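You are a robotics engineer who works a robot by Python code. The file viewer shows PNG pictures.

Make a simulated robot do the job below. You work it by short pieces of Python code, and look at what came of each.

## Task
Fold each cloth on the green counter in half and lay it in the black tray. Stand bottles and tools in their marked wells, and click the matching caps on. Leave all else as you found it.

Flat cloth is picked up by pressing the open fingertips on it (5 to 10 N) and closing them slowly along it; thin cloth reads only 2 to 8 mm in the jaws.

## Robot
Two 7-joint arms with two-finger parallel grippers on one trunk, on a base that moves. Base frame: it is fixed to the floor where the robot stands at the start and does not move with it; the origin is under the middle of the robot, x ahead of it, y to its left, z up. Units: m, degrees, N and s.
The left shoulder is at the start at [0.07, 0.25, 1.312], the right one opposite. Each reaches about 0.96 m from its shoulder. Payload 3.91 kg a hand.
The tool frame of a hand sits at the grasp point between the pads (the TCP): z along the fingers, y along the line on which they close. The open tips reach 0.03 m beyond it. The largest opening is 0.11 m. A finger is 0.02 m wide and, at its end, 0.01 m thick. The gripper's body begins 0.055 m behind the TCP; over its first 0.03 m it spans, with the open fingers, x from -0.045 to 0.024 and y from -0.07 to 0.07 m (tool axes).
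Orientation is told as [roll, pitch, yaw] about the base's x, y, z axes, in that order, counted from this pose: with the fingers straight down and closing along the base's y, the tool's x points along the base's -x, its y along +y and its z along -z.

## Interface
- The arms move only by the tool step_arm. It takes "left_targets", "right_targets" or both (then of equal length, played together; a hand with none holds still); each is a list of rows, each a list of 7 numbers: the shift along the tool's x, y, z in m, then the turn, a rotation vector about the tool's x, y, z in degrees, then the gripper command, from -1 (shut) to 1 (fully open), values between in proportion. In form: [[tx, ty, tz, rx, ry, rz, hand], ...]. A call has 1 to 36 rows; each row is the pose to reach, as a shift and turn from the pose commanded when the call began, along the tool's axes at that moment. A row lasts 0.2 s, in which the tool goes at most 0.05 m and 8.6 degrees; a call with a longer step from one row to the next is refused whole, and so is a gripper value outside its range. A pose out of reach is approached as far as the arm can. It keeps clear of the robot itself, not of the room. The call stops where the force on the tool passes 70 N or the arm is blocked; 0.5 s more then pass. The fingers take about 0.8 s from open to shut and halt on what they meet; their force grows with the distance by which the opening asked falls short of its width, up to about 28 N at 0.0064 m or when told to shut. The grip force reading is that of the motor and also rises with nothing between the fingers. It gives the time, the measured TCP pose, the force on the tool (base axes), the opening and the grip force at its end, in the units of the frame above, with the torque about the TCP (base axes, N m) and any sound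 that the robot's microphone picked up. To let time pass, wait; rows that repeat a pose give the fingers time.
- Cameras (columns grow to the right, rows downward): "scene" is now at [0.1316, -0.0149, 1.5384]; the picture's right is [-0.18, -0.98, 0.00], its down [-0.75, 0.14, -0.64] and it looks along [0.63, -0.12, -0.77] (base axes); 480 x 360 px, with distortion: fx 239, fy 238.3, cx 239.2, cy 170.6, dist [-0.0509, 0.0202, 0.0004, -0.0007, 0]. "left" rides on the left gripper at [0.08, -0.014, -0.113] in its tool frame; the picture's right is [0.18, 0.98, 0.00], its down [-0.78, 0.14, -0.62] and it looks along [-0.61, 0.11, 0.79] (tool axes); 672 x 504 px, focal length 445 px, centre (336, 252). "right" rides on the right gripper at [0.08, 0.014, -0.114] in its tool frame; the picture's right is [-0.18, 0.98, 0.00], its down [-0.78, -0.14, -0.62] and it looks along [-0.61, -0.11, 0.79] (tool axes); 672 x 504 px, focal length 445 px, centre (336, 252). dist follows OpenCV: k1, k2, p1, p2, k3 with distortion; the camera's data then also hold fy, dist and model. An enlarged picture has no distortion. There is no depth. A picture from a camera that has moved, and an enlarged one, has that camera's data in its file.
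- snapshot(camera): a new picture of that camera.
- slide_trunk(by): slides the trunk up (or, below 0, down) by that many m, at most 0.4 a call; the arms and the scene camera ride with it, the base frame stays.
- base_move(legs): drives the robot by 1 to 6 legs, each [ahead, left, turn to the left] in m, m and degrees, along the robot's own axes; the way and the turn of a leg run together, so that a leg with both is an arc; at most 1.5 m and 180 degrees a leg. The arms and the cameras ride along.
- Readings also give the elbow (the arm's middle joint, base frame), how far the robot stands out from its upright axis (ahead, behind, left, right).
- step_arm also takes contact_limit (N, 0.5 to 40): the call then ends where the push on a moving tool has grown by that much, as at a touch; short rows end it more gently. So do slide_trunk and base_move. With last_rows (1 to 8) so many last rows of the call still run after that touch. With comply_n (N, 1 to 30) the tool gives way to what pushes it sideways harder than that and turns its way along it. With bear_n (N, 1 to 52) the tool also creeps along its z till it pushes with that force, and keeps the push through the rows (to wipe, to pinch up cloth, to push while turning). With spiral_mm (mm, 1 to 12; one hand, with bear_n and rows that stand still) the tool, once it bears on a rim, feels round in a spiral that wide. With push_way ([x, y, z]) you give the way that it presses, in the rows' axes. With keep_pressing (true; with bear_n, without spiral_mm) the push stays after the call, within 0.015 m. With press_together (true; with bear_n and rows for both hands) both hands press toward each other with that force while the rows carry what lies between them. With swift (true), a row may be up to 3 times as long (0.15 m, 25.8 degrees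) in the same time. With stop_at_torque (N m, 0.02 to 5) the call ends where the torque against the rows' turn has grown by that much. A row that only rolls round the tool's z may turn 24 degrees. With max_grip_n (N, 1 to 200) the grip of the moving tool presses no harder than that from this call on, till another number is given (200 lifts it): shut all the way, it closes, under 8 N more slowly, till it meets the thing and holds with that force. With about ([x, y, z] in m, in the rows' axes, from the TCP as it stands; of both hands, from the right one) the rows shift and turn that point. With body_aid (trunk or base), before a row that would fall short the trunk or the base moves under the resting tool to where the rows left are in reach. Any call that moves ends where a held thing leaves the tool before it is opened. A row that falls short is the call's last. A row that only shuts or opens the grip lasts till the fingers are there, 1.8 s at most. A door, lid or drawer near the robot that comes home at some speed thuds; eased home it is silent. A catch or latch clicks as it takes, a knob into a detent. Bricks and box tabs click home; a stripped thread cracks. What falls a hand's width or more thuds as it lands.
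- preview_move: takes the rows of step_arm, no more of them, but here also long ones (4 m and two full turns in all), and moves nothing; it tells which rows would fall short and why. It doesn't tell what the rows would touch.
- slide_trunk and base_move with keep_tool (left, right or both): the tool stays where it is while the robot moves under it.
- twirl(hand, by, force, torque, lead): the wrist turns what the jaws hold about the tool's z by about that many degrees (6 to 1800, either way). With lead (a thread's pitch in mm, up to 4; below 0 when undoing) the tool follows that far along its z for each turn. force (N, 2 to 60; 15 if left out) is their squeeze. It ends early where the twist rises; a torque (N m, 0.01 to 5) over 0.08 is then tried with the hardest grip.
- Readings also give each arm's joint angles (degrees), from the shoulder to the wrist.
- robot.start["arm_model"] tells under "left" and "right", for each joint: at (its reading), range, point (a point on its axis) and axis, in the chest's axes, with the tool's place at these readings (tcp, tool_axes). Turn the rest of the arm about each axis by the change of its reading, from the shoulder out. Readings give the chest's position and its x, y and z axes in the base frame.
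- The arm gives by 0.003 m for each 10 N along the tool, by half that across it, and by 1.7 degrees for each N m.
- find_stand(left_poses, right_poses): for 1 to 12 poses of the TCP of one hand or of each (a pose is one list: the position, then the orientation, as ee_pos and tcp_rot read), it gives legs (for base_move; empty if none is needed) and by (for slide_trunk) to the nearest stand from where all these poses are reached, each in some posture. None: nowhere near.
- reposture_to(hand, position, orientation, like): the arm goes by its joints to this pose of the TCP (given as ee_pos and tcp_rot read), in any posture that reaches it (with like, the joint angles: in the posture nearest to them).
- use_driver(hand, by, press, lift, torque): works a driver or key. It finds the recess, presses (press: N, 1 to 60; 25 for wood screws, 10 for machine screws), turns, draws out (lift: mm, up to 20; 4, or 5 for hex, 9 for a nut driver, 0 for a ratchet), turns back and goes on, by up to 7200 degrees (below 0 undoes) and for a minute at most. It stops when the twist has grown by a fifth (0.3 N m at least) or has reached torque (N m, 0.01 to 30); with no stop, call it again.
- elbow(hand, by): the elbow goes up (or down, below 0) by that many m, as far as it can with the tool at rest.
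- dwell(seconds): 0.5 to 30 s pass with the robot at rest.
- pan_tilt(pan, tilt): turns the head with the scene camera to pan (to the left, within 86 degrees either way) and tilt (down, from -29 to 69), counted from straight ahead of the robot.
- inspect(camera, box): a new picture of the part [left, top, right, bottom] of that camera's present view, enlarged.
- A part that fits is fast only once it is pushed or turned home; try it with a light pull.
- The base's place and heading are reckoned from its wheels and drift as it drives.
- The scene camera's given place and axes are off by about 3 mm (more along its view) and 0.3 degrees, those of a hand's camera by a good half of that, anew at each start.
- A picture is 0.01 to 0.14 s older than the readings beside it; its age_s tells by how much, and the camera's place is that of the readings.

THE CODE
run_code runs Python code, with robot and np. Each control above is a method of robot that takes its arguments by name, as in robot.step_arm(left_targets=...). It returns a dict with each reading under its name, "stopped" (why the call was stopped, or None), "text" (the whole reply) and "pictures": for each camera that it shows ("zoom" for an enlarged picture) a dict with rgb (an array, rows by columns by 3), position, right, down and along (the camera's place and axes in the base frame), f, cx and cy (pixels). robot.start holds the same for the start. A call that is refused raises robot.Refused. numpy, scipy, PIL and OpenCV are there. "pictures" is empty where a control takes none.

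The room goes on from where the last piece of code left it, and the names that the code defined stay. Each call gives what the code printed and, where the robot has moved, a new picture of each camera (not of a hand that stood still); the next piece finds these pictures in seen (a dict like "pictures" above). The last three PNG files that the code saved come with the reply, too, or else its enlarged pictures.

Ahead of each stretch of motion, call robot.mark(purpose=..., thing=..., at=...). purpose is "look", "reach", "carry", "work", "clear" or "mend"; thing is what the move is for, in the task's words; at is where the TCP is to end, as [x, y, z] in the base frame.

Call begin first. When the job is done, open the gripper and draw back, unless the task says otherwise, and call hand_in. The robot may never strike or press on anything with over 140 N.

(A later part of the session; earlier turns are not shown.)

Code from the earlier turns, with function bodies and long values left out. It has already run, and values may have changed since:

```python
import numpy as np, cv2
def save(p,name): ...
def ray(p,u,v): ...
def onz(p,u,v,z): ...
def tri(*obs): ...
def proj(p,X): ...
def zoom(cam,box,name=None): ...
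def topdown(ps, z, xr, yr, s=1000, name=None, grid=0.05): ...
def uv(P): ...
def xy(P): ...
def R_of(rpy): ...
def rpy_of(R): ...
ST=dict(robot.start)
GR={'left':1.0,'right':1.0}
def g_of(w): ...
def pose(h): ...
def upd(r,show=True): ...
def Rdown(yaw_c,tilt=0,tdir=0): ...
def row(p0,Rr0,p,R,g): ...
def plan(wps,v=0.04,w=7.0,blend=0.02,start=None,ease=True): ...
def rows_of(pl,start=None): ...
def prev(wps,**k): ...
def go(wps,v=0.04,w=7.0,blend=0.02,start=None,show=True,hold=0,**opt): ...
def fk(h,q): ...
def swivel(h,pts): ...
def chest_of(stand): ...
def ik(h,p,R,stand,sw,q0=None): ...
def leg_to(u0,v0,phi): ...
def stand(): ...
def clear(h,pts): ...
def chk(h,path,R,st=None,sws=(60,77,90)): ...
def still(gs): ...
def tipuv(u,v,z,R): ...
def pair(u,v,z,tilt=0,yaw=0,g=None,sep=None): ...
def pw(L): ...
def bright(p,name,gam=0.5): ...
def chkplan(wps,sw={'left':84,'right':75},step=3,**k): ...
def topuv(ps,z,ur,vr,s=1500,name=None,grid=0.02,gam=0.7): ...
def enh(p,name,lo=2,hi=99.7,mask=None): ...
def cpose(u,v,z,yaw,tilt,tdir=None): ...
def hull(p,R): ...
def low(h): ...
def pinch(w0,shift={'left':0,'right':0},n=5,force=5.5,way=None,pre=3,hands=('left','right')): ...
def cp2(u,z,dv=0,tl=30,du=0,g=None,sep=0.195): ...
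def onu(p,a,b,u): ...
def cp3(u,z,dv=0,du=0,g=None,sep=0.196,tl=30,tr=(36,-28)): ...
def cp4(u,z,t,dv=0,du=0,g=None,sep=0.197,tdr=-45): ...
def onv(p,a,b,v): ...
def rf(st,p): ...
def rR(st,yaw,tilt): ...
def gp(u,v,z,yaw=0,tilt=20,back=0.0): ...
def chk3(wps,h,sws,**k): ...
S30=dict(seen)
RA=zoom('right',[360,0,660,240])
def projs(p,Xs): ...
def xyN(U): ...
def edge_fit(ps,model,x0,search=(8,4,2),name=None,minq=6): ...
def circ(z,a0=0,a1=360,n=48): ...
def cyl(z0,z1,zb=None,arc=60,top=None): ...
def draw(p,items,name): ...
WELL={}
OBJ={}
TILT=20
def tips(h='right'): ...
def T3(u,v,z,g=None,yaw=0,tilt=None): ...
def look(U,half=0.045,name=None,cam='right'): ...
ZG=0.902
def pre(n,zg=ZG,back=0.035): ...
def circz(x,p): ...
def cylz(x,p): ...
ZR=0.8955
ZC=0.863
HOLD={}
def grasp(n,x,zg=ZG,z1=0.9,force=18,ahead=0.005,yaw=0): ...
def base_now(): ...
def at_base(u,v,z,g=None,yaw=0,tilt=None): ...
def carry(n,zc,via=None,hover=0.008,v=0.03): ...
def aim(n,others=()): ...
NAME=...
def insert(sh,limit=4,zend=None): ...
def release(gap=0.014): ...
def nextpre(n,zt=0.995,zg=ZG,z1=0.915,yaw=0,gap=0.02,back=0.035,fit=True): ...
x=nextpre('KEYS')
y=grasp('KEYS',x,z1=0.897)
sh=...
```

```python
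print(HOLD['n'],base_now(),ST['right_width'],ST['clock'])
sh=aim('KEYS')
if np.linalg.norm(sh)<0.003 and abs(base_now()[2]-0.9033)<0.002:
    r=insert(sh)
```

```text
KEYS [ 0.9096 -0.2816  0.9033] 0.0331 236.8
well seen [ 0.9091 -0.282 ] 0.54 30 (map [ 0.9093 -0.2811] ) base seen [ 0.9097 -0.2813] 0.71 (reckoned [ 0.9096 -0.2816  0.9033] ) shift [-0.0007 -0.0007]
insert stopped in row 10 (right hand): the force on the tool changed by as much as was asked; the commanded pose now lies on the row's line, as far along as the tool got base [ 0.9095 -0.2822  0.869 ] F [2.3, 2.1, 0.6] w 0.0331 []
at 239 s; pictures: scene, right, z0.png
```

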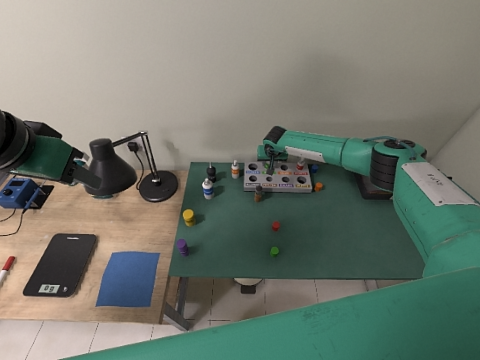

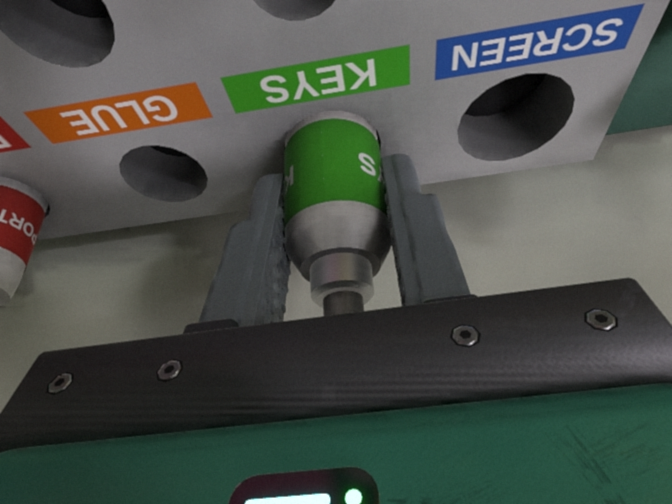

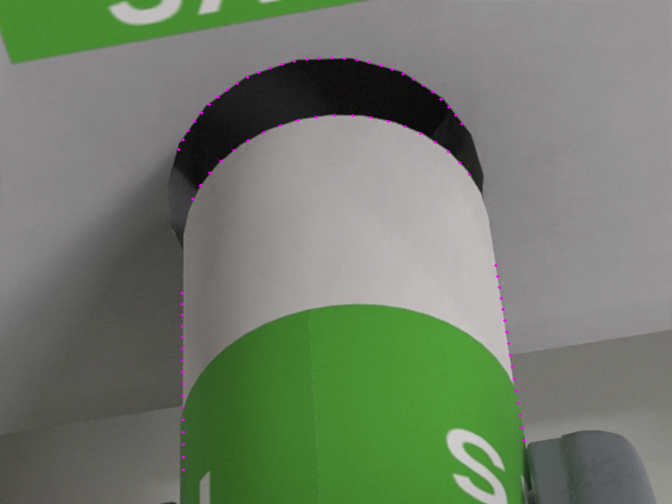

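```python
OBJ['GLUE']=np.array([0.8853,-0.1432,0.0153])
release();x=nextpre('GLUE',zt=1.0,zg=0.905,z1=0.91,gap=0.018)
```

```text
reach None [ 0.8785 -0.1423  0.9373] 0.0481 []
GLUE [ 0.8846 -0.1424  0.0152] 0.26 52 moved [-0.0007  0.0008 -0.0001]
at 243 s; pictures: scene, right, z0.png
```

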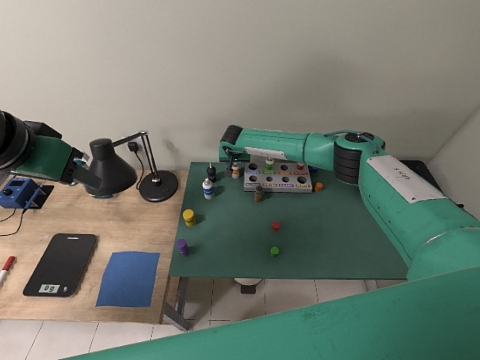

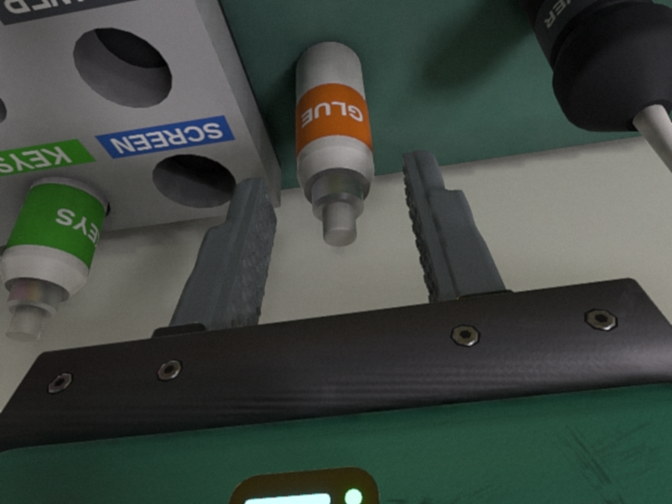

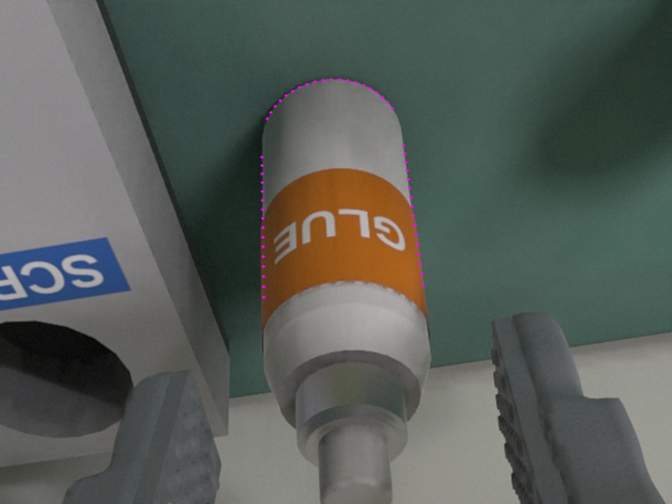

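```python
y=grasp('GLUE',x,zg=0.905,z1=0.899)
if abs(ST['right_width']-2*y[2])<0.004:
    b=base_now();WELL['GLUE'][:2]=[0.9081,-0.348];w=WELL['GLUE']
    via=[at_base(b[0],b[1],0.905),at_base(0.872,-0.165,0.922),at_base(0.853,-0.23,0.922),at_base(0.853,-0.325,0.922),at_base(0.885,w[1],0.92),at_base(w[0],w[1],0.913)]
    r=carry('GLUE',0.922,via=via);sh=aim('GLUE')
```

```text
grip None 0.0286 16.4 [1.3, 0.9, -0.2] [ 0.8903 -0.1421  0.9059]
held [ 0.8854 -0.1426  0.0153] 0.26 52 base in tool frame [ 0.0193 -0.0005  0.0687]
carry None 0.0286 16.4 [1.3, 0.9, 0.1] base [ 0.9083 -0.3483  0.902 ] [0.4, -20.2, 11.9]
well seen [ 0.9084 -0.3478] 0.48 30 (map [ 0.9081 -0.348 ] ) base seen [ 0.908  -0.3483] 0.42 (reckoned [ 0.9083 -0.3483  0.902 ] ) shift [0.0004 0.0006]
at 249 s; pictures: scene, right, z0.png
```

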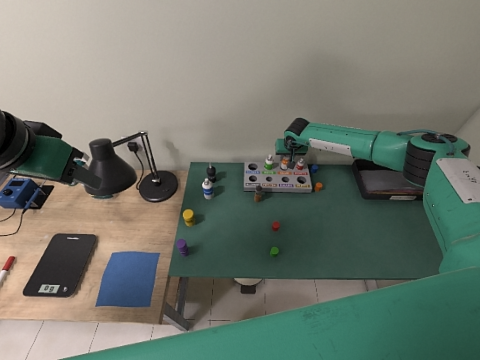

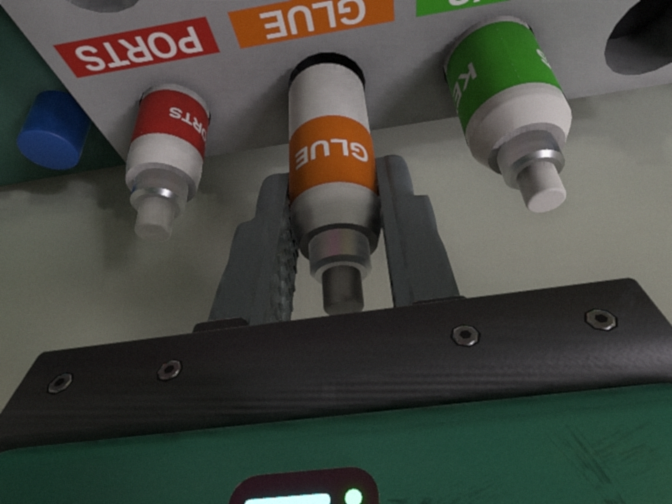

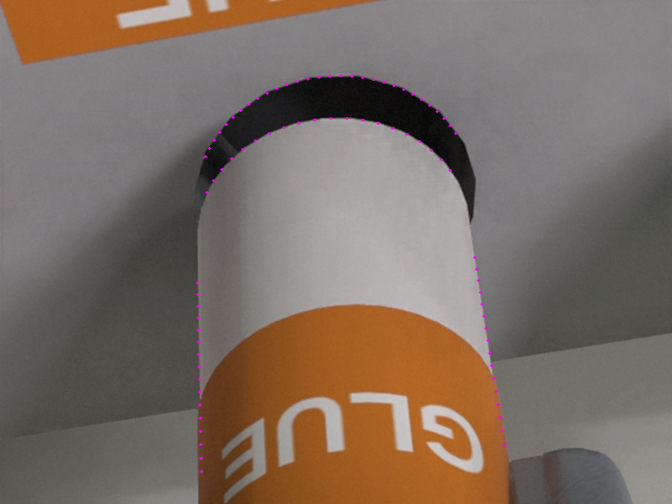

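```python
r=insert(sh)
if base_now()[2]<0.8715:
    OBJ['SCREEN']=np.array([0.7828,-0.0392,0.0193])
    release();x=nextpre('SCREEN',zt=1.005,zg=0.907,z1=0.915)
```

```text
insert stopped in row 10 (right hand): the force on the tool changed by as much as was asked; the commanded pose now lies on the row's line, as far along as the tool got base [ 0.9093 -0.348   0.8684] F [1.7, 0.3, 0.7] w 0.0286 []
reach None [ 0.7773 -0.0388  0.9401] 0.0578 []
SCREEN [ 0.7825 -0.0401  0.0194] 0.26 52 moved [-0.0003 -0.0009  0.0001]
at 257 s; pictures: scene, right, z0.png
```

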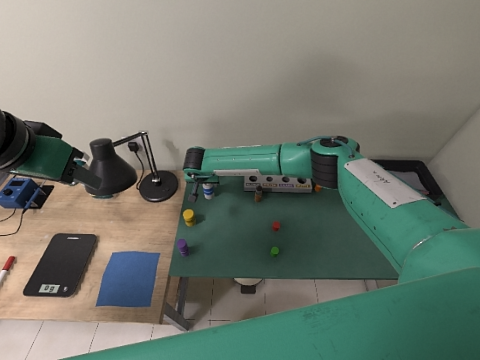

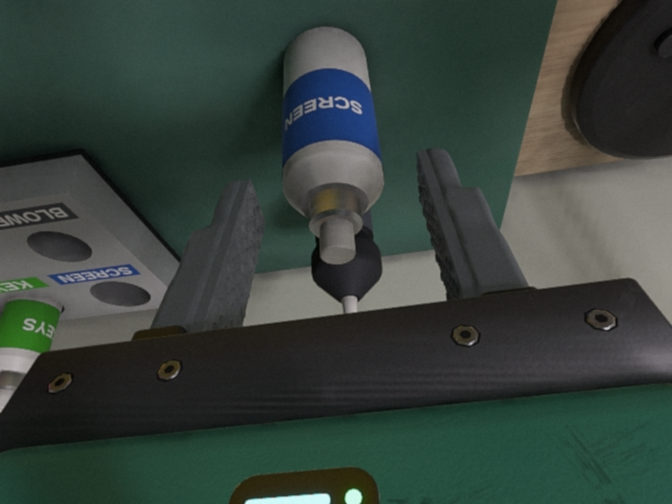

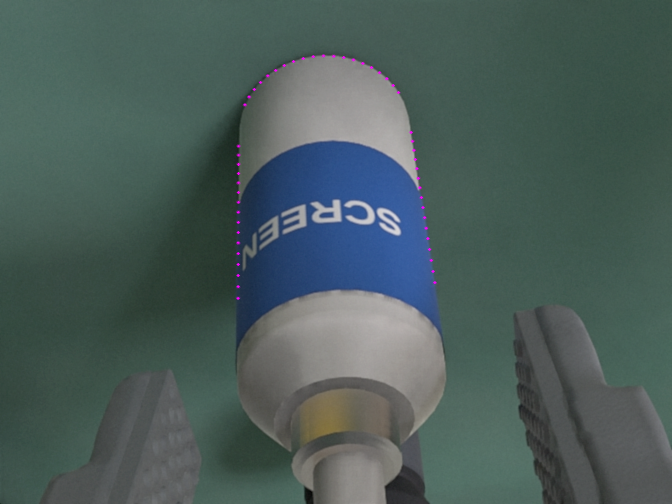

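```python
y=grasp('SCREEN',x,zg=0.907,z1=0.90)
if abs(ST['right_width']-2*y[2])<0.004:
    b=base_now();WELL['SCREEN'][:2]=[0.9107,-0.2157];w=WELL['SCREEN']
    via=[at_base(b[0],b[1]-0.003,0.89),at_base(0.80,-0.10,0.92),at_base(0.865,-0.19,0.923),at_base(w[0]-0.003,w[1]+0.001,0.916)]
    r=carry('SCREEN',0.922,via=via);sh=aim('SCREEN')
```

```text
grip None 0.0374 17.1 [1.2, 0.8, 0.3] [ 0.7872 -0.0397  0.9071]
held [ 0.7828 -0.04    0.0193] 0.27 52 base in tool frame [ 0.019  -0.0003  0.07  ]
carry None 0.0374 16.3 [1.2, 1.1, -0.7] base [ 0.9104 -0.2161  0.9036] [0.1, -20.1, 11.7]
well seen [ 0.9098 -0.215 ] 0.59 30 (map [ 0.9107 -0.2157] ) base seen [ 0.91  -0.216] 0.51 (reckoned [ 0.9104 -0.2161  0.9036] ) shift [-0.0002  0.0011]
at 263 s; pictures: scene, right, z0.png
```

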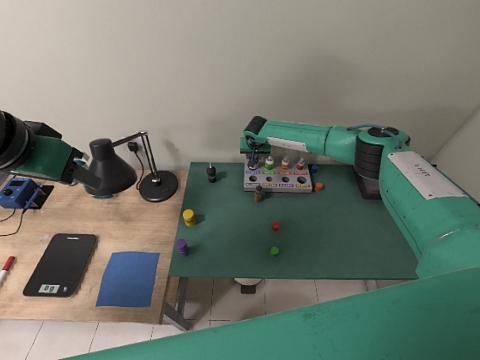

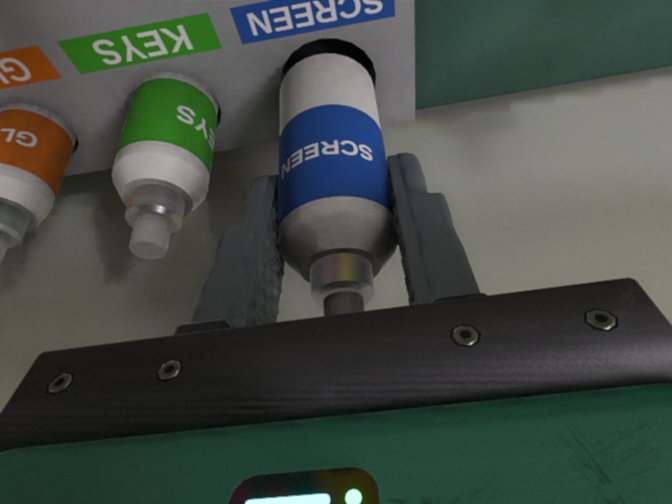

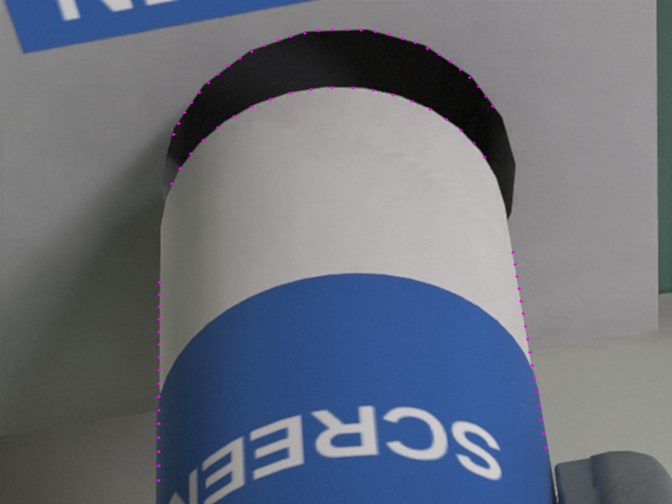

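```python
r=insert(sh*np.array([1,0.85]))
if base_now()[2]<0.8715:
    OBJ['BRUSH']=np.array([0.7657,-0.2330,0.0127])
    release(0.012);x=nextpre('BRUSH',zt=1.0,zg=0.899,z1=0.895,gap=0.022)
```

```text
insert stopped in row 10 (right hand): the force on the tool changed by as much as was asked; the commanded pose now lies on the row's line, as far along as the tool got base [ 0.9105 -0.2156  0.8691] F [1.6, 0.3, 0.4] w 0.0374 []
reach None [ 0.7574 -0.2337  0.932 ] 0.0473 []
BRUSH [ 0.7663 -0.2327  0.0127] 0.26 52 moved [ 0.0006  0.0003 -0.    ]
at 269 s; pictures: scene, right, z0.png
```

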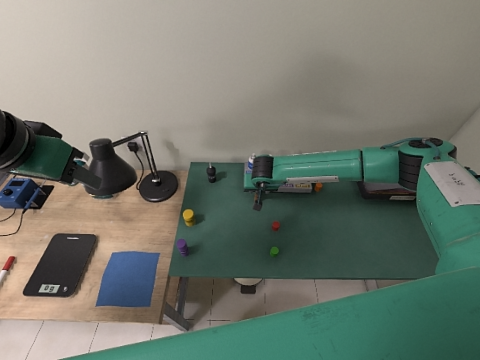

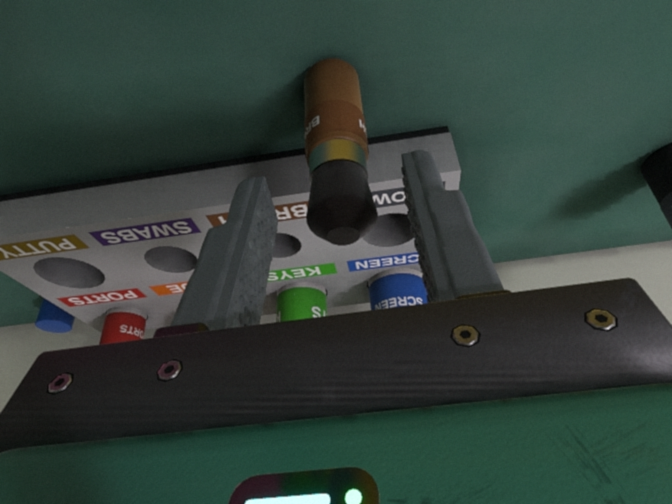

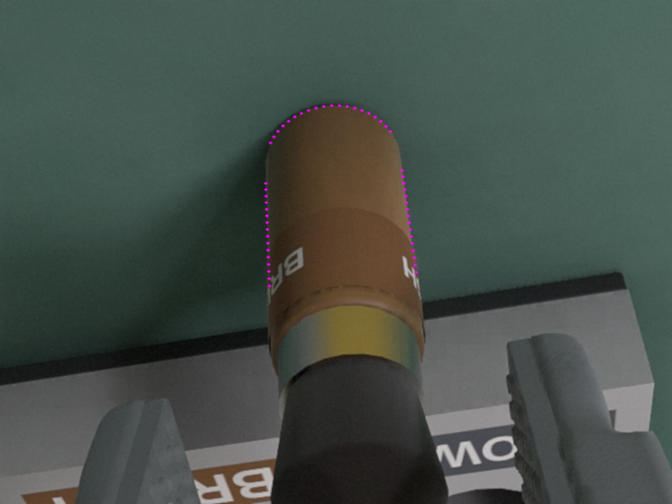

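```python
def near_z(p,a,b,x,rad):
    """height where the ray through pixel a,b meets the near side of an upright cylinder"""
    o,d=ray(p,a,b);o=uv(o);d=uv(d);oc=o[:2]-x[:2];A=d[:2]@d[:2];B_=2*oc@d[:2];C=oc@oc-rad**2;D=B_*B_-4*A*C
    t=(-B_-np.sqrt(max(D,0)))/(2*A);return o[2]+t*d[2]
def width_at(p,a0,a1,b,x):
    """radius and height of a silhouette seen between columns a0,a1 in row b"""
    o,d=ray(p,(a0+a1)/2,b);o=uv(o);d=uv(d);t=((x[:2]-o[:2])@d[:2])/(d[:2]@d[:2]);P=o+t*d
    depth=(xy(P)-p['position'])@p['along'];return (a1-a0)/2*depth/p['f'],P[2]
Zb_=look([[x[0],x[1],ZC],[x[0],x[1],0.95]],0.03,'z0.png')
Zq=look([[x[0],x[1],ZC],[x[0],x[1],0.91]])
print('handle top',near_z(Zq,345,288,x,0.0127),'ferrule',near_z(Zq,348,306,x,0.0112),near_z(Zq,352,355,x,0.0112))
print('head',width_at(seen['right'],307,378,212,x),'top',width_at(seen['right'],326,361,236,x))
```

```text
handle top 0.9102701209542124 ferrule 0.9126407619655164 0.9229602587962761
head (np.float64(0.013307135511285094), np.float64(0.9386710823075193)) top (np.float64(0.006334091243480508), np.float64(0.9495136330077953))
at 269 s; pictures: z0.png
```

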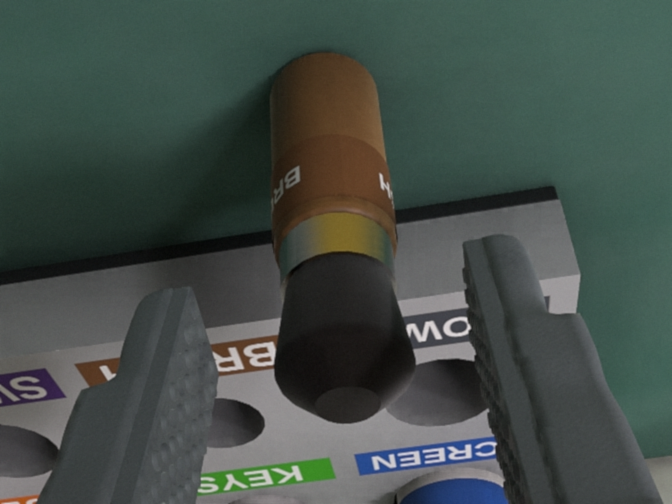

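```python
y=grasp('BRUSH',x,zg=0.897,z1=0.891,ahead=0.0)
if abs(ST['right_width']-2*y[2])<0.004:
    WELL['BRUSH'][:2]=[0.8454,-0.2806]
    r=carry('BRUSH',0.918);sh=aim('BRUSH',('SWABS','BLOWER'))
```

```text
grip None 0.0244 16.6 [1.2, 0.5, 0.0] [ 0.7668 -0.232   0.8965]
held [ 0.7661 -0.2316  0.0127] 0.32 52 base in tool frame [0.012  0.0002 0.0613]
carry None 0.0244 16.1 [1.0, 0.4, -0.3] base [ 0.8451 -0.2807  0.9037] [-0.2, -19.9, 11.8]
well seen [ 0.845  -0.2811] 0.26 30 (map [ 0.8454 -0.2806] ) base seen [ 0.845  -0.2808] 0.62 (reckoned [ 0.8451 -0.2807  0.9037] ) shift [ 0.     -0.0002]
  other SWABS [ 0.8439 -0.3464  0.0154] [ 0.0002 -0.0007  0.    ] 0.52 48
  other BLOWER [ 0.8464 -0.2153  0.017 ] [-0.0001 -0.0013  0.0001] 0.49 48
at 274 s; pictures: scene, right, z0.png
```

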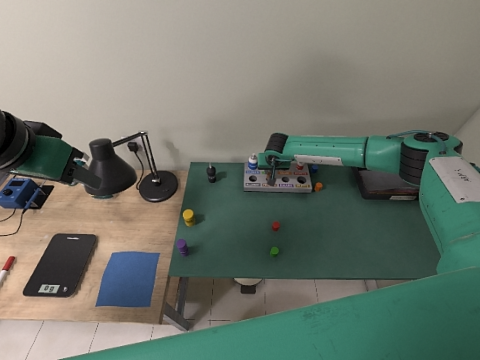

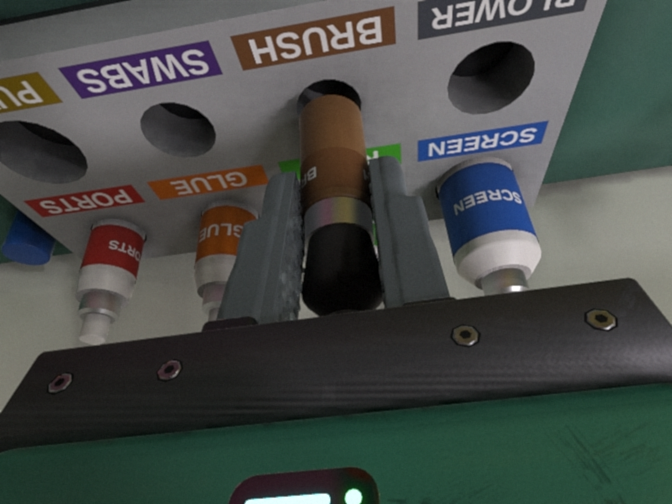

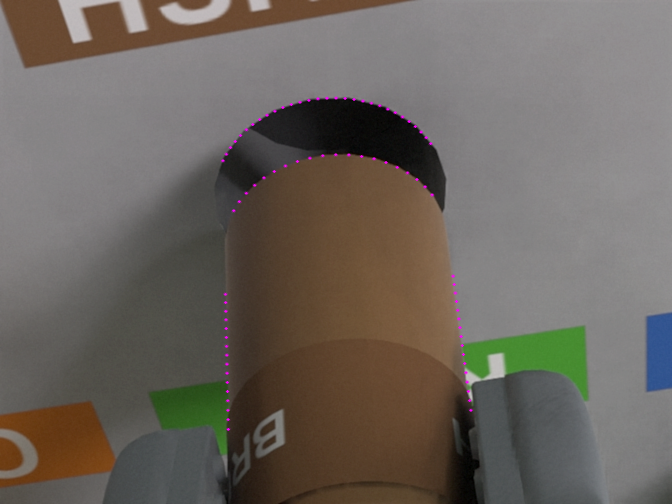

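```python
r=insert(sh)
m=cyl(0.868,0.895,ZC+0.0005);xb,e,k=edge_fit([RA],m,[0.862,-0.05,0.016],search=(14,8,4));print('blower',xb,e,k);draw(RA,[(m,xb)],'z0.png')
print('tip',width_at(RA,394,404,434,xb),'bulb',width_at(RA,307,417,328,xb),'base top',near_z(RA,346,275,xb,xb[2]))
```

```text
insert stopped in row 10 (right hand): the force on the tool changed by as much as was asked; the commanded pose now lies on the row's line, as far along as the tool got base [ 0.846  -0.2804  0.8691] F [1.8, 0.9, 0.0] w 0.0244 []
blower [ 0.8608 -0.0444  0.016 ] 0.5211277572097016 51
tip (np.float64(0.0017682112571931166), np.float64(0.9750346588250729)) bulb (np.float64(0.021026366179788966), np.float64(0.9241469578382299)) base top 0.9102320124075198
at 276 s; pictures: scene, right, z0.png
```

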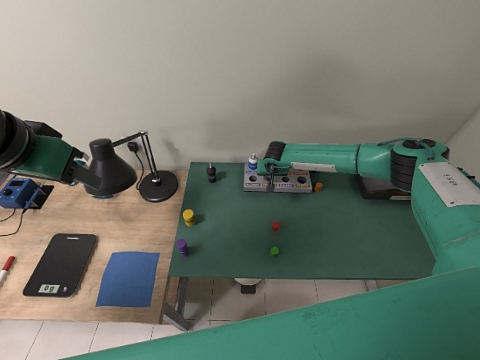

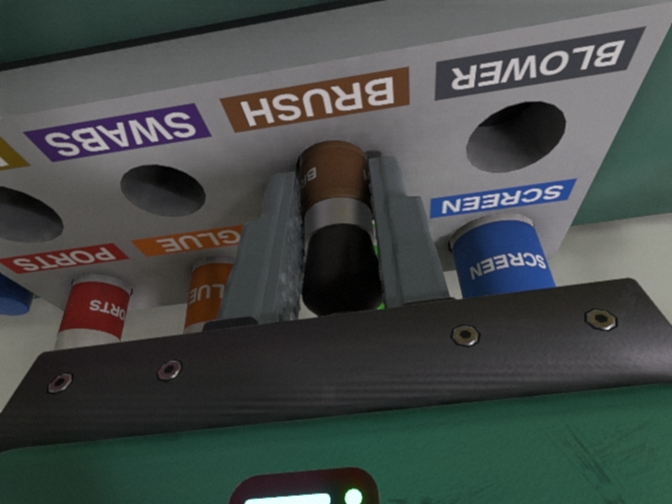

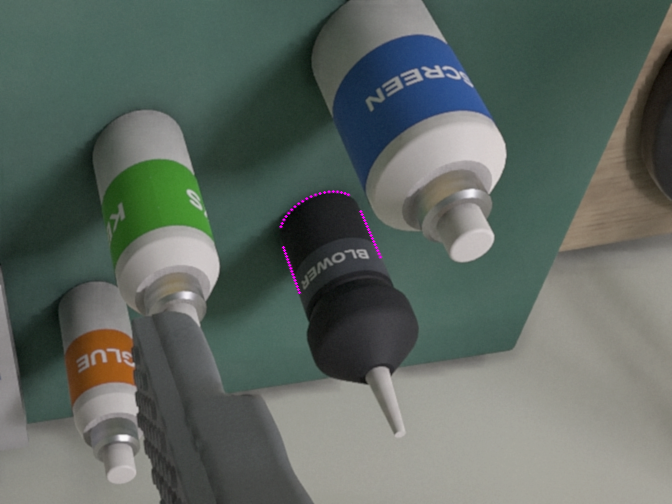

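```python
if base_now()[2]<0.8715:
    OBJ['BLOWER']=np.array([0.8598,-0.0462,0.016])
    release(0.016);x=nextpre('BLOWER',zt=1.003,zg=0.911,z1=0.895,gap=0.03)
```

```text
reach None [ 0.8526 -0.0468  0.9443] 0.0624 []
BLOWER [ 0.8604 -0.0467  0.0161] 0.27 49 moved [ 0.0006 -0.0005  0.0001]
at 280 s; pictures: scene, right, z0.png
```

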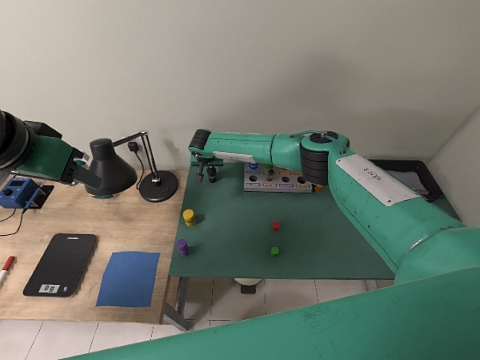

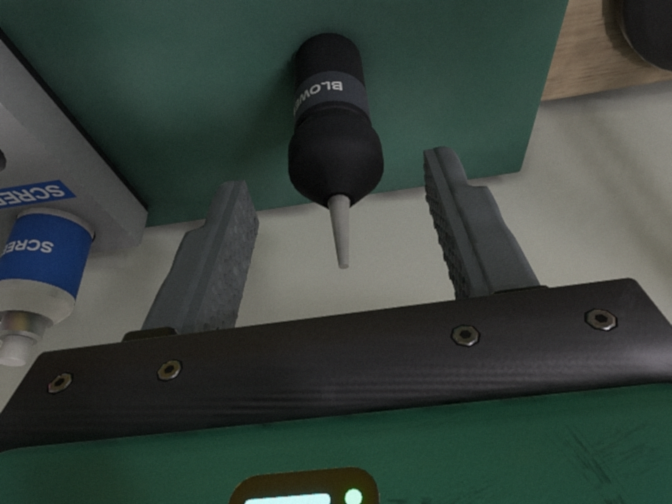

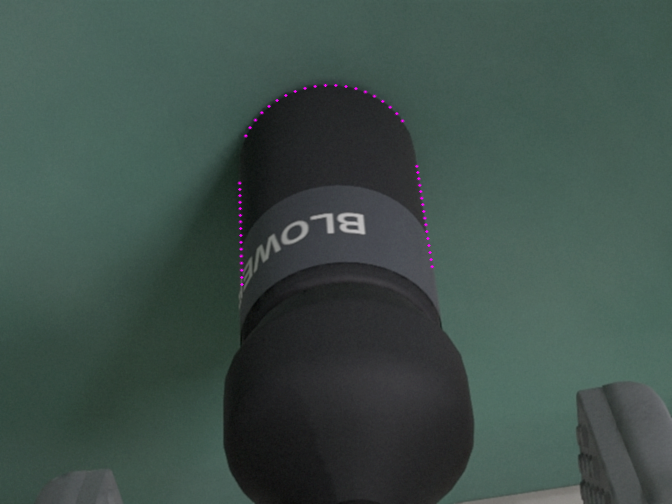

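```python
y=grasp('BLOWER',x,zg=0.911,z1=0.898,ahead=0.005)
if abs(ST['right_width']-0.041)<0.005:
    WELL['BLOWER'][:2]=[0.8462,-0.2149]
    r=carry('BLOWER',0.918);sh=aim('BLOWER')
```

```text
grip None 0.0273 14.2 [1.2, 0.6, 0.3] [ 0.8654 -0.046   0.9109]
held [ 0.8554 -0.0452  0.0118] 0.51 43 base in tool frame [0.0258 0.0006 0.0716]
at 284 s; pictures: scene, right, z0.png
```

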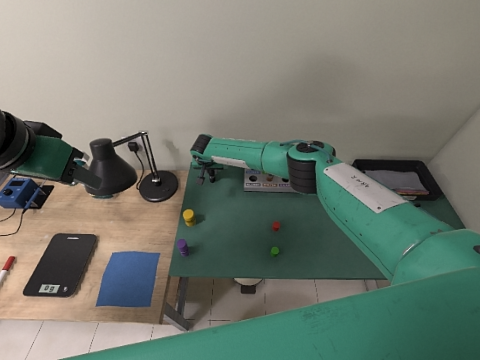

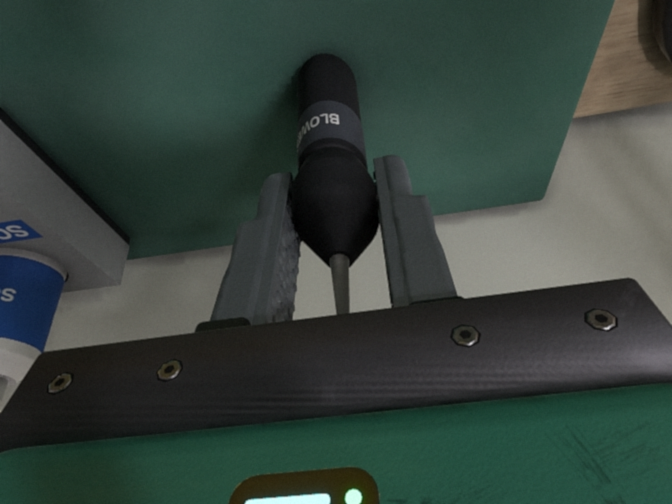

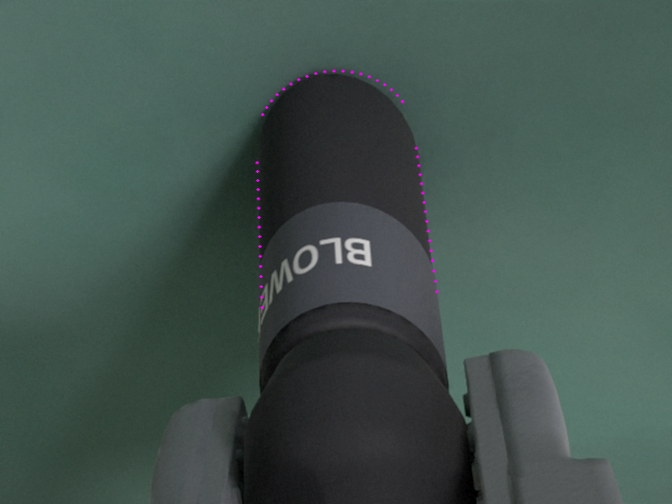

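```python
r=upd(robot.step_arm(right_targets=still([-1,-1]),max_grip_n=6),False);print(r['stopped'],ST['right_width'],ST['right_finger_force'],[l for l in r['text'].split('\n') if 'sound' in l])
def ell(z0,z1,zb):
    def m(x,p):
        # ellipse with fixed half-axis 0.0161 along u and x[2] along v, seen from -u
        zs=np.linspace(z0,z1,16);c=uv(p['position']);out=[]
        d=np.array([(c[0]-x[0])/0.0161,(c[1]-x[1])/x[2]]);b=np.arctan2(d[1],d[0]);al=np.arccos(1/np.linalg.norm(d))
        for s in(1,-1): out.append(np.stack([np.full(16,x[0]+0.0161*np.cos(b+s*al)),np.full(16,x[1]+x[2]*np.sin(b+s*al)),zs],1))
        a=b+np.radians(np.linspace(-60,60,20));out.append(np.stack([x[0]+0.0161*np.cos(a),x[1]+x[2]*np.sin(a),np.full(20,zb)],1));return out
    return m
Z=look([[x[0],x[1],ZC],[x[0],x[1],0.898]],0.04);m=ell(0.868,0.898,ZC+0.0005);y,e,k=edge_fit([Z],m,[x[0],x[1],0.014],search=(20,10,5,3));print(y,e,k);draw(Z,[(m,y)],'z0.png')
```

```text
None 0.0288 7.4 []
[ 0.8591 -0.0459  0.0127] 0.5003636006099232 48
at 285 s; pictures: scene, z0.png
```

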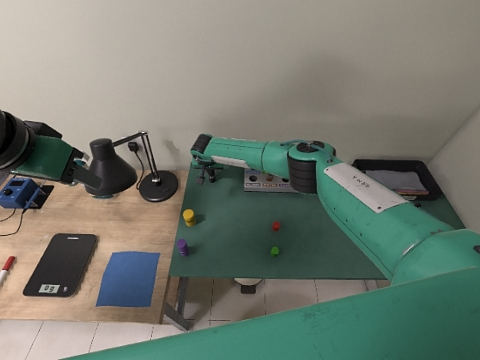

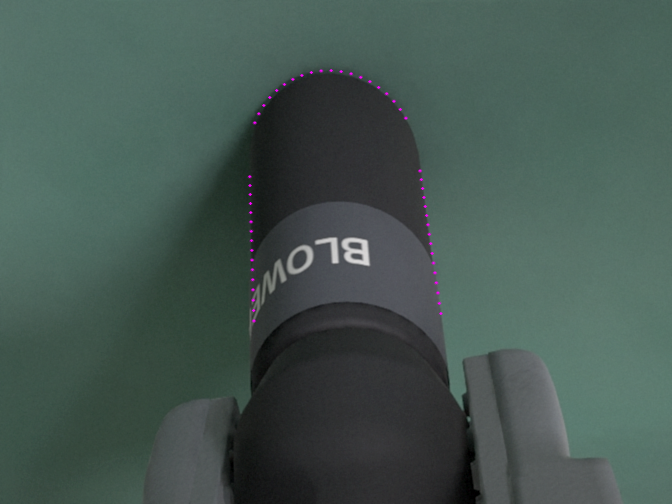

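```python
g=g_of(0.034)
r=upd(robot.step_arm(right_targets=still([g,g])),False);GR['right']=g;print(r['stopped'],ST['right_width'],ST['right_finger_force'])
Z=look([[x[0],x[1],ZC],[x[0],x[1],0.898]],0.04);y,e,k=edge_fit([Z],m,[x[0],x[1],0.015],search=(20,10,5,3));print(y,e,k);draw(Z,[(m,y)],'z0.png')
```

```text
None 0.0297 1.9
[ 0.8595 -0.0465  0.0136] 0.711902248191557 49
at 286 s; pictures: scene, right, z0.png
```

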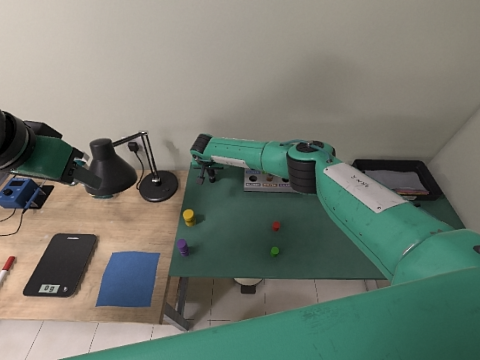

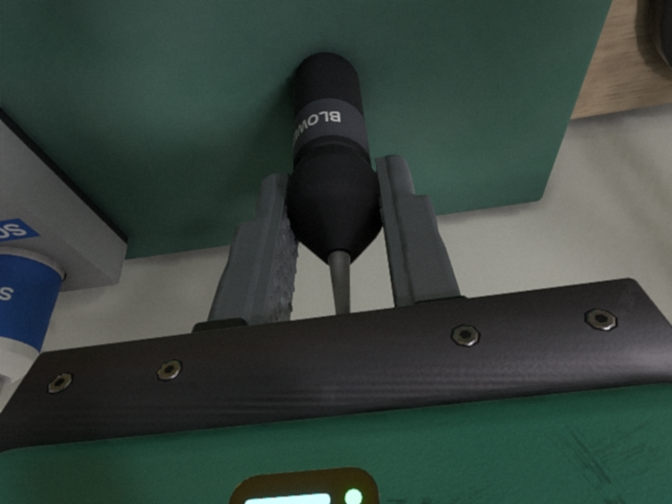

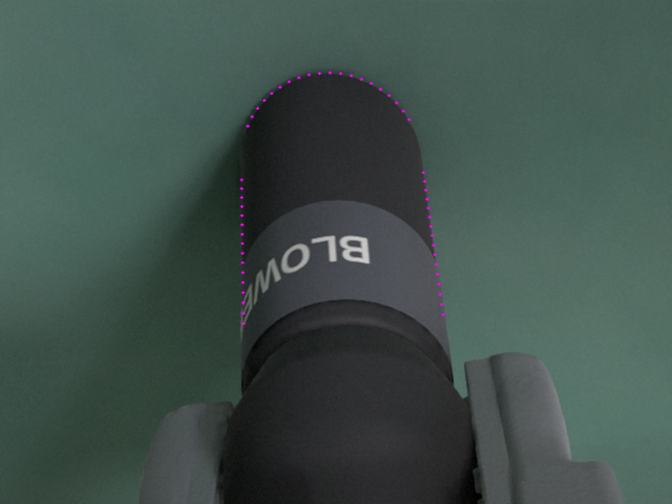

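```python
r=upd(robot.step_arm(right_targets=still([-1,-1]),max_grip_n=8),False);GR['right']=-1;print(r['stopped'],ST['right_width'],ST['right_finger_force'])
Z=look([[x[0],x[1],ZC],[x[0],x[1],0.898]],0.04);y,e,k=edge_fit([Z],m,[x[0],x[1],0.013],search=(12,6,3));print(y,e,k)
p,R=pose('right');HOLD.update(n='BLOWER',r=0.0161,off=R.T@(xy([y[0]+0.001,y[1],ZC])-p),z1=0.898);RV=y[2];print(HOLD)
if ST['right_finger_force']>5 and ST['right_width']>0.025:
    WELL['BLOWER'][:2]=[0.8462,-0.2149]
    r=carry('BLOWER',0.918)
    w=WELL['BLOWER'];b=base_now();Z=look([[w[0],w[1],ZR-0.002],[w[0],w[1],ZR+0.02]],0.035)
    mw=lambda x,p:circ(ZR,180-62,180+62,30)([x[0],x[1],w[2]],p);xw,e,k=edge_fit([Z],mw,w[:2],search=(9,5,3))
    mb=lambda x,p:ell(b[2]+0.01,b[2]+0.035,b[2]+0.0005)([x[0],x[1],RV],p)
    print('well',xw,e,'base',b,'shift',xw-b[:2]);draw(Z,[(mw,xw),(mb,b[:2]-[0.001,0])],'z0.png');bright(Z,'z1.png',0.45)
```

```text
None 0.0316 5.9
[ 0.8589 -0.046   0.0138] 0.7140190569103058 46
{'n': 'BLOWER', 'r': 0.0161, 'off': array([0.0212, 0.0001, 0.0735]), 'z1': 0.898}
carry None 0.0304 5.8 [1.4, 0.8, -0.5] base [ 0.8461 -0.2149  0.9041] [0.0, -20.0, 11.6]
well [ 0.8462 -0.2144] 0.48831308718650795 base [ 0.8461 -0.2149  0.9041] shift [0.0001 0.0005]
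at 290 s; pictures: scene, right, z0.png, z1.png
```

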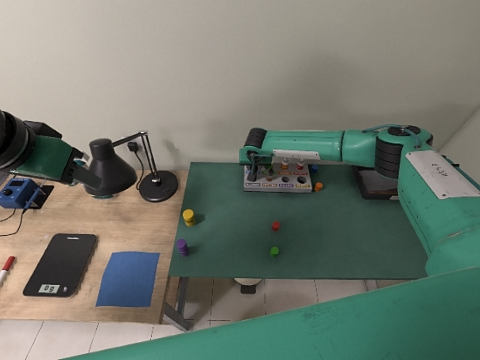

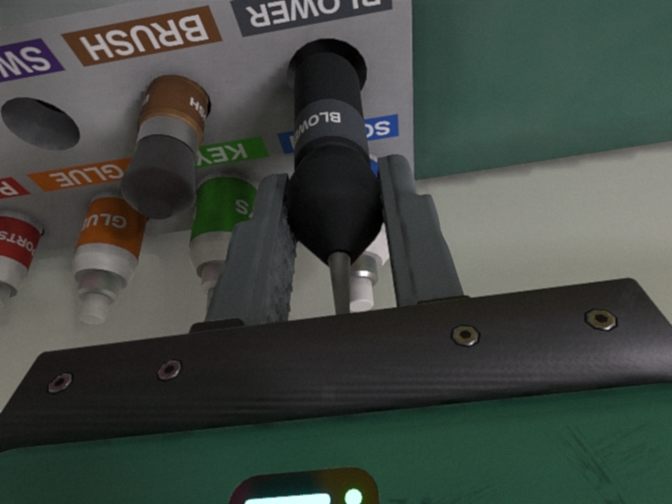

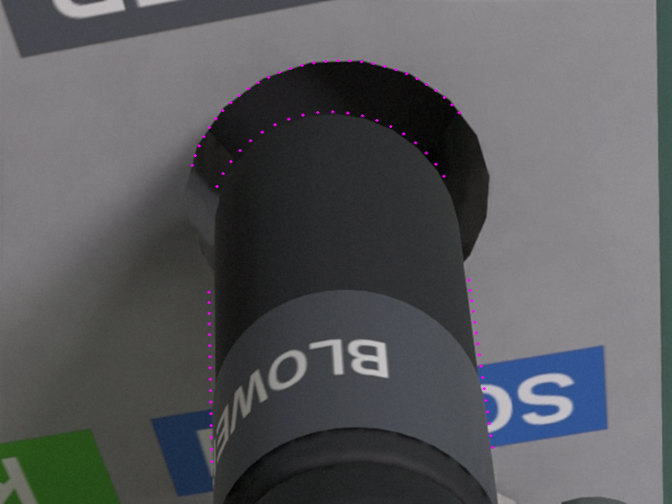

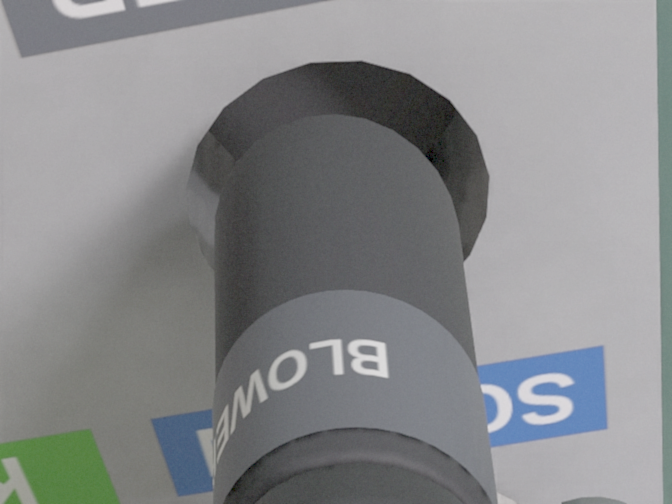

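```python
r=insert([0.0,0.0006],limit=3,zend=0.866)
Z=zoom('scene',[170,200,215,265]);save(Z,'z0.png');Zs=Z
```

```text
insert stopped in row 6 (right hand): the force on the tool changed by as much as was asked; the commanded pose now lies on the row's line, as far along as the tool got base [ 0.8466 -0.2143  0.8934] F [1.2, 0.9, -0.3] w 0.0304 []
at 292 s; pictures: scene, right, z0.png
```

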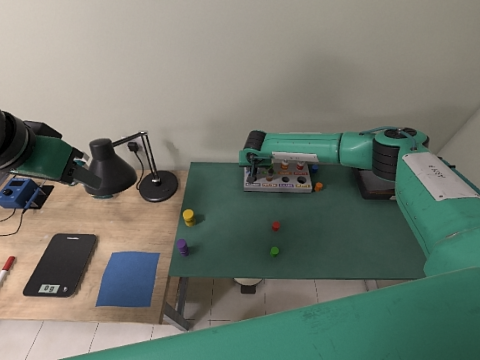

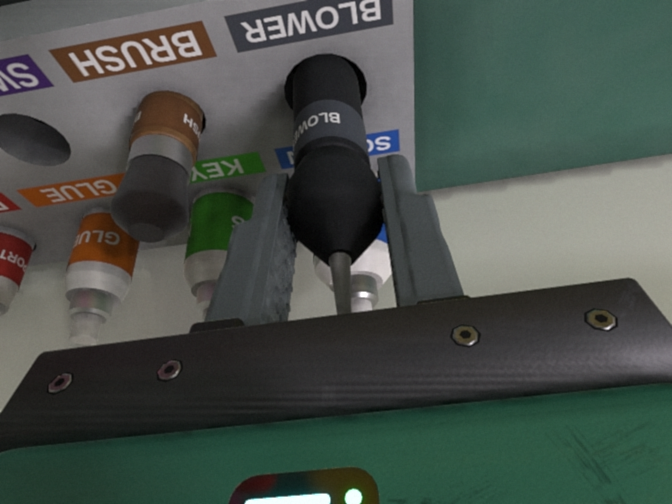

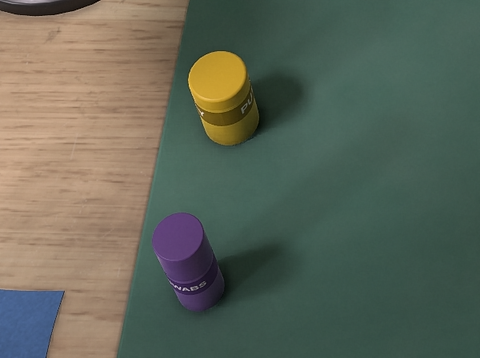

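```python
w=WELL['BLOWER'];Z=look([[w[0],w[1],ZR-0.002],[w[0],w[1],ZR+0.008]],0.024);bright(Z,'z0.png',0.42)
Zl_=zoom('left',[100,60,220,150]);bright(Zl_,'z1.png',0.5)
print(ST['right_ft_force'],ST['right_torque'],ST['right_finger_force'])
```

```text
[1.2, 0.9, -0.3] [-0.12, 0.18, -0.03] 5.3
at 292 s; pictures: z0.png, z1.png
```

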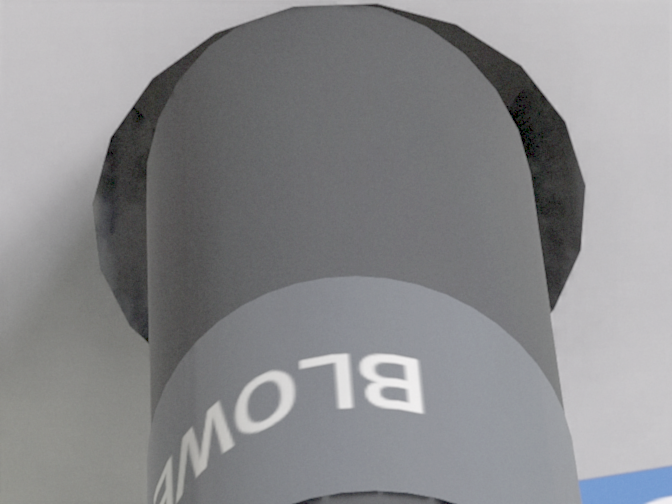

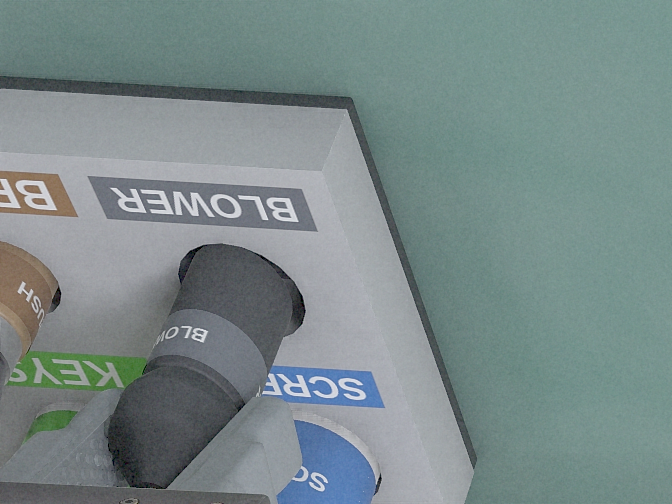

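```python
p,R=pose('right');s=xy([0.0008,0,0]);b=base_now()
L=[(p+s+[0,0,0.0005],R,None),(p+s+[0,0,-0.006],R,None),(p+s+[0,0,0.866-b[2]],R,None)]
r=go({'right':L},v=[0.001,0.002,0.005],blend=0,show=False,contact_limit=3.5)
print(r['stopped'],base_now(),ST['right_ft_force'],ST['right_width'],ST['right_finger_force'])
Z=look([[w[0],w[1],ZR-0.002],[w[0],w[1],ZR+0.015]],0.032);bright(Z,'z0.png',0.45)
```

```text
stopped in row 9 (right hand): the force on the tool changed by as much as was asked; the commanded pose now lies on the row's line, as far along as the tool got [ 0.8468 -0.2136  0.8687] [1.4, 1.3, 0.2] 0.0304 5.8
at 294 s; pictures: scene, right, z0.png
```

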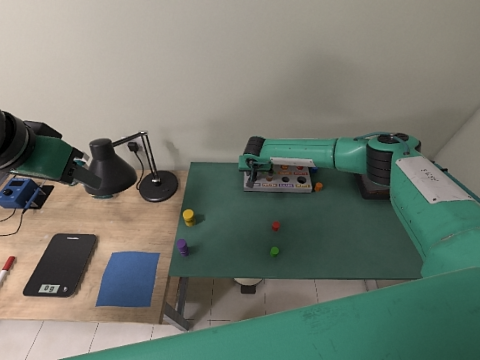

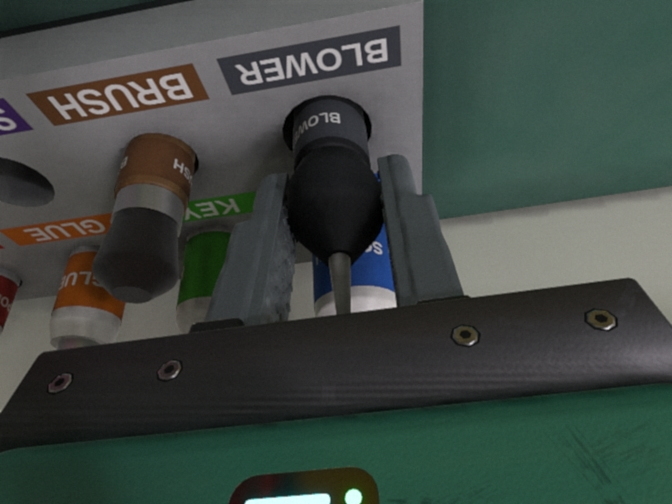

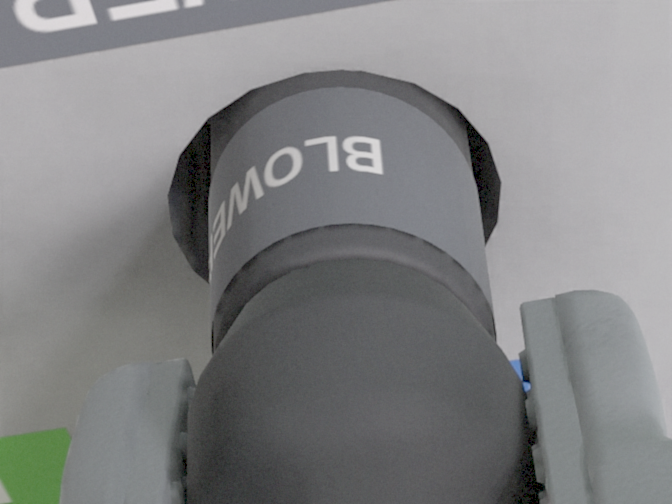

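```python
for n,(a,b,r0) in dict(PUTTY=(232,145,0.0185),SWABS=(205,310,0.0146)).items():
    P=uv(onz(Zs,a,b,ZC));c=uv(Zs['position']);d=P[:2]-c[:2];d/=np.linalg.norm(d)
    m=cyl(0.87,0.905,ZC+0.0005);xx,e,k=edge_fit([Zs],m,list(P[:2]+d*r0)+[r0],search=(8,4,2));OBJ[n]=xx;print(n,xx,e)
print('tops',width_at(Zs,189,248,76,OBJ['PUTTY']),width_at(Zs,153,204,237,OBJ['SWABS']))
Zc_=zoom('scene',[262,212,292,262]);print('red cap by scene',uv(onz(S30['scene'],275,226,0.893)))
for n in('PUTTY','SWABS'):
    u,v,_=OBJ[n];p,R=gp(u+0.005,v,0.9,0,20);q,e,s,pts=ik('right',p,R,stand(),80,ST['right_joint angles']);print(n,e,q.round(0),uv(pts[3]),clear('right',pts))
    r=prev({'right':[T3(0.83,-0.215,1.0),T3(u-0.02,v,1.0),T3(u+0.005,v,0.9)]})
```

```text
PUTTY [0.6537 0.0219 0.0186] 0.24238153694208364
SWABS [0.5388 0.0235 0.0147] 0.2906374499180272
tops (np.float64(0.018966038856172904), np.float64(0.9215361061298177)) (np.float64(0.014671406258121421), np.float64(0.9392679848145776))
red cap by scene [ 0.6278 -0.2822  0.893 ]
PUTTY 6.498895573896543e-16 [  60.    2. -100.   73. -138.   73.  -84.] [ 0.5653 -0.3279  1.2277] (0.074, 0.503)
15 rows: every row is in reach
SWABS 7.909039379325572e-11 [  59.   -0. -107.   86. -140.   80.  -68.] [ 0.5588 -0.3169  1.2218] (0.13, 0.503)
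17 rows: every row is in reach
at 294 s; pictures: scene, 344_zoom.png
```

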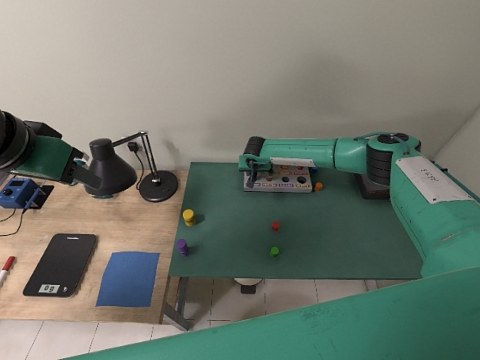

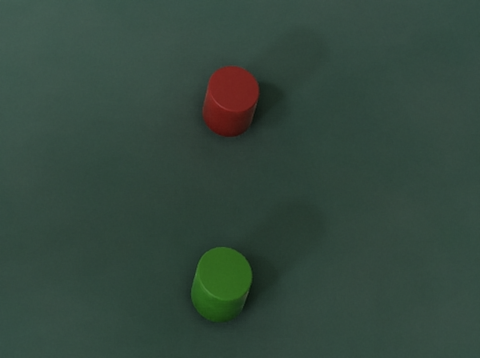

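```python
OBJ['SWABS']=np.array([0.5395,0.017,0.0147]);OBJ['PUTTY']=np.array([0.654,0.0155,0.0186])
release(0.022);x=nextpre('SWABS',zt=1.005,zg=0.899,z1=0.905,gap=0.024)
```

```text
reach None [0.5321 0.0179 0.9327] 0.0544 []
SWABS [0.5469 0.0189 0.0147] 0.28 50 moved [ 0.0074  0.0019 -0.    ]
at 299 s; pictures: scene, right, z0.png
```

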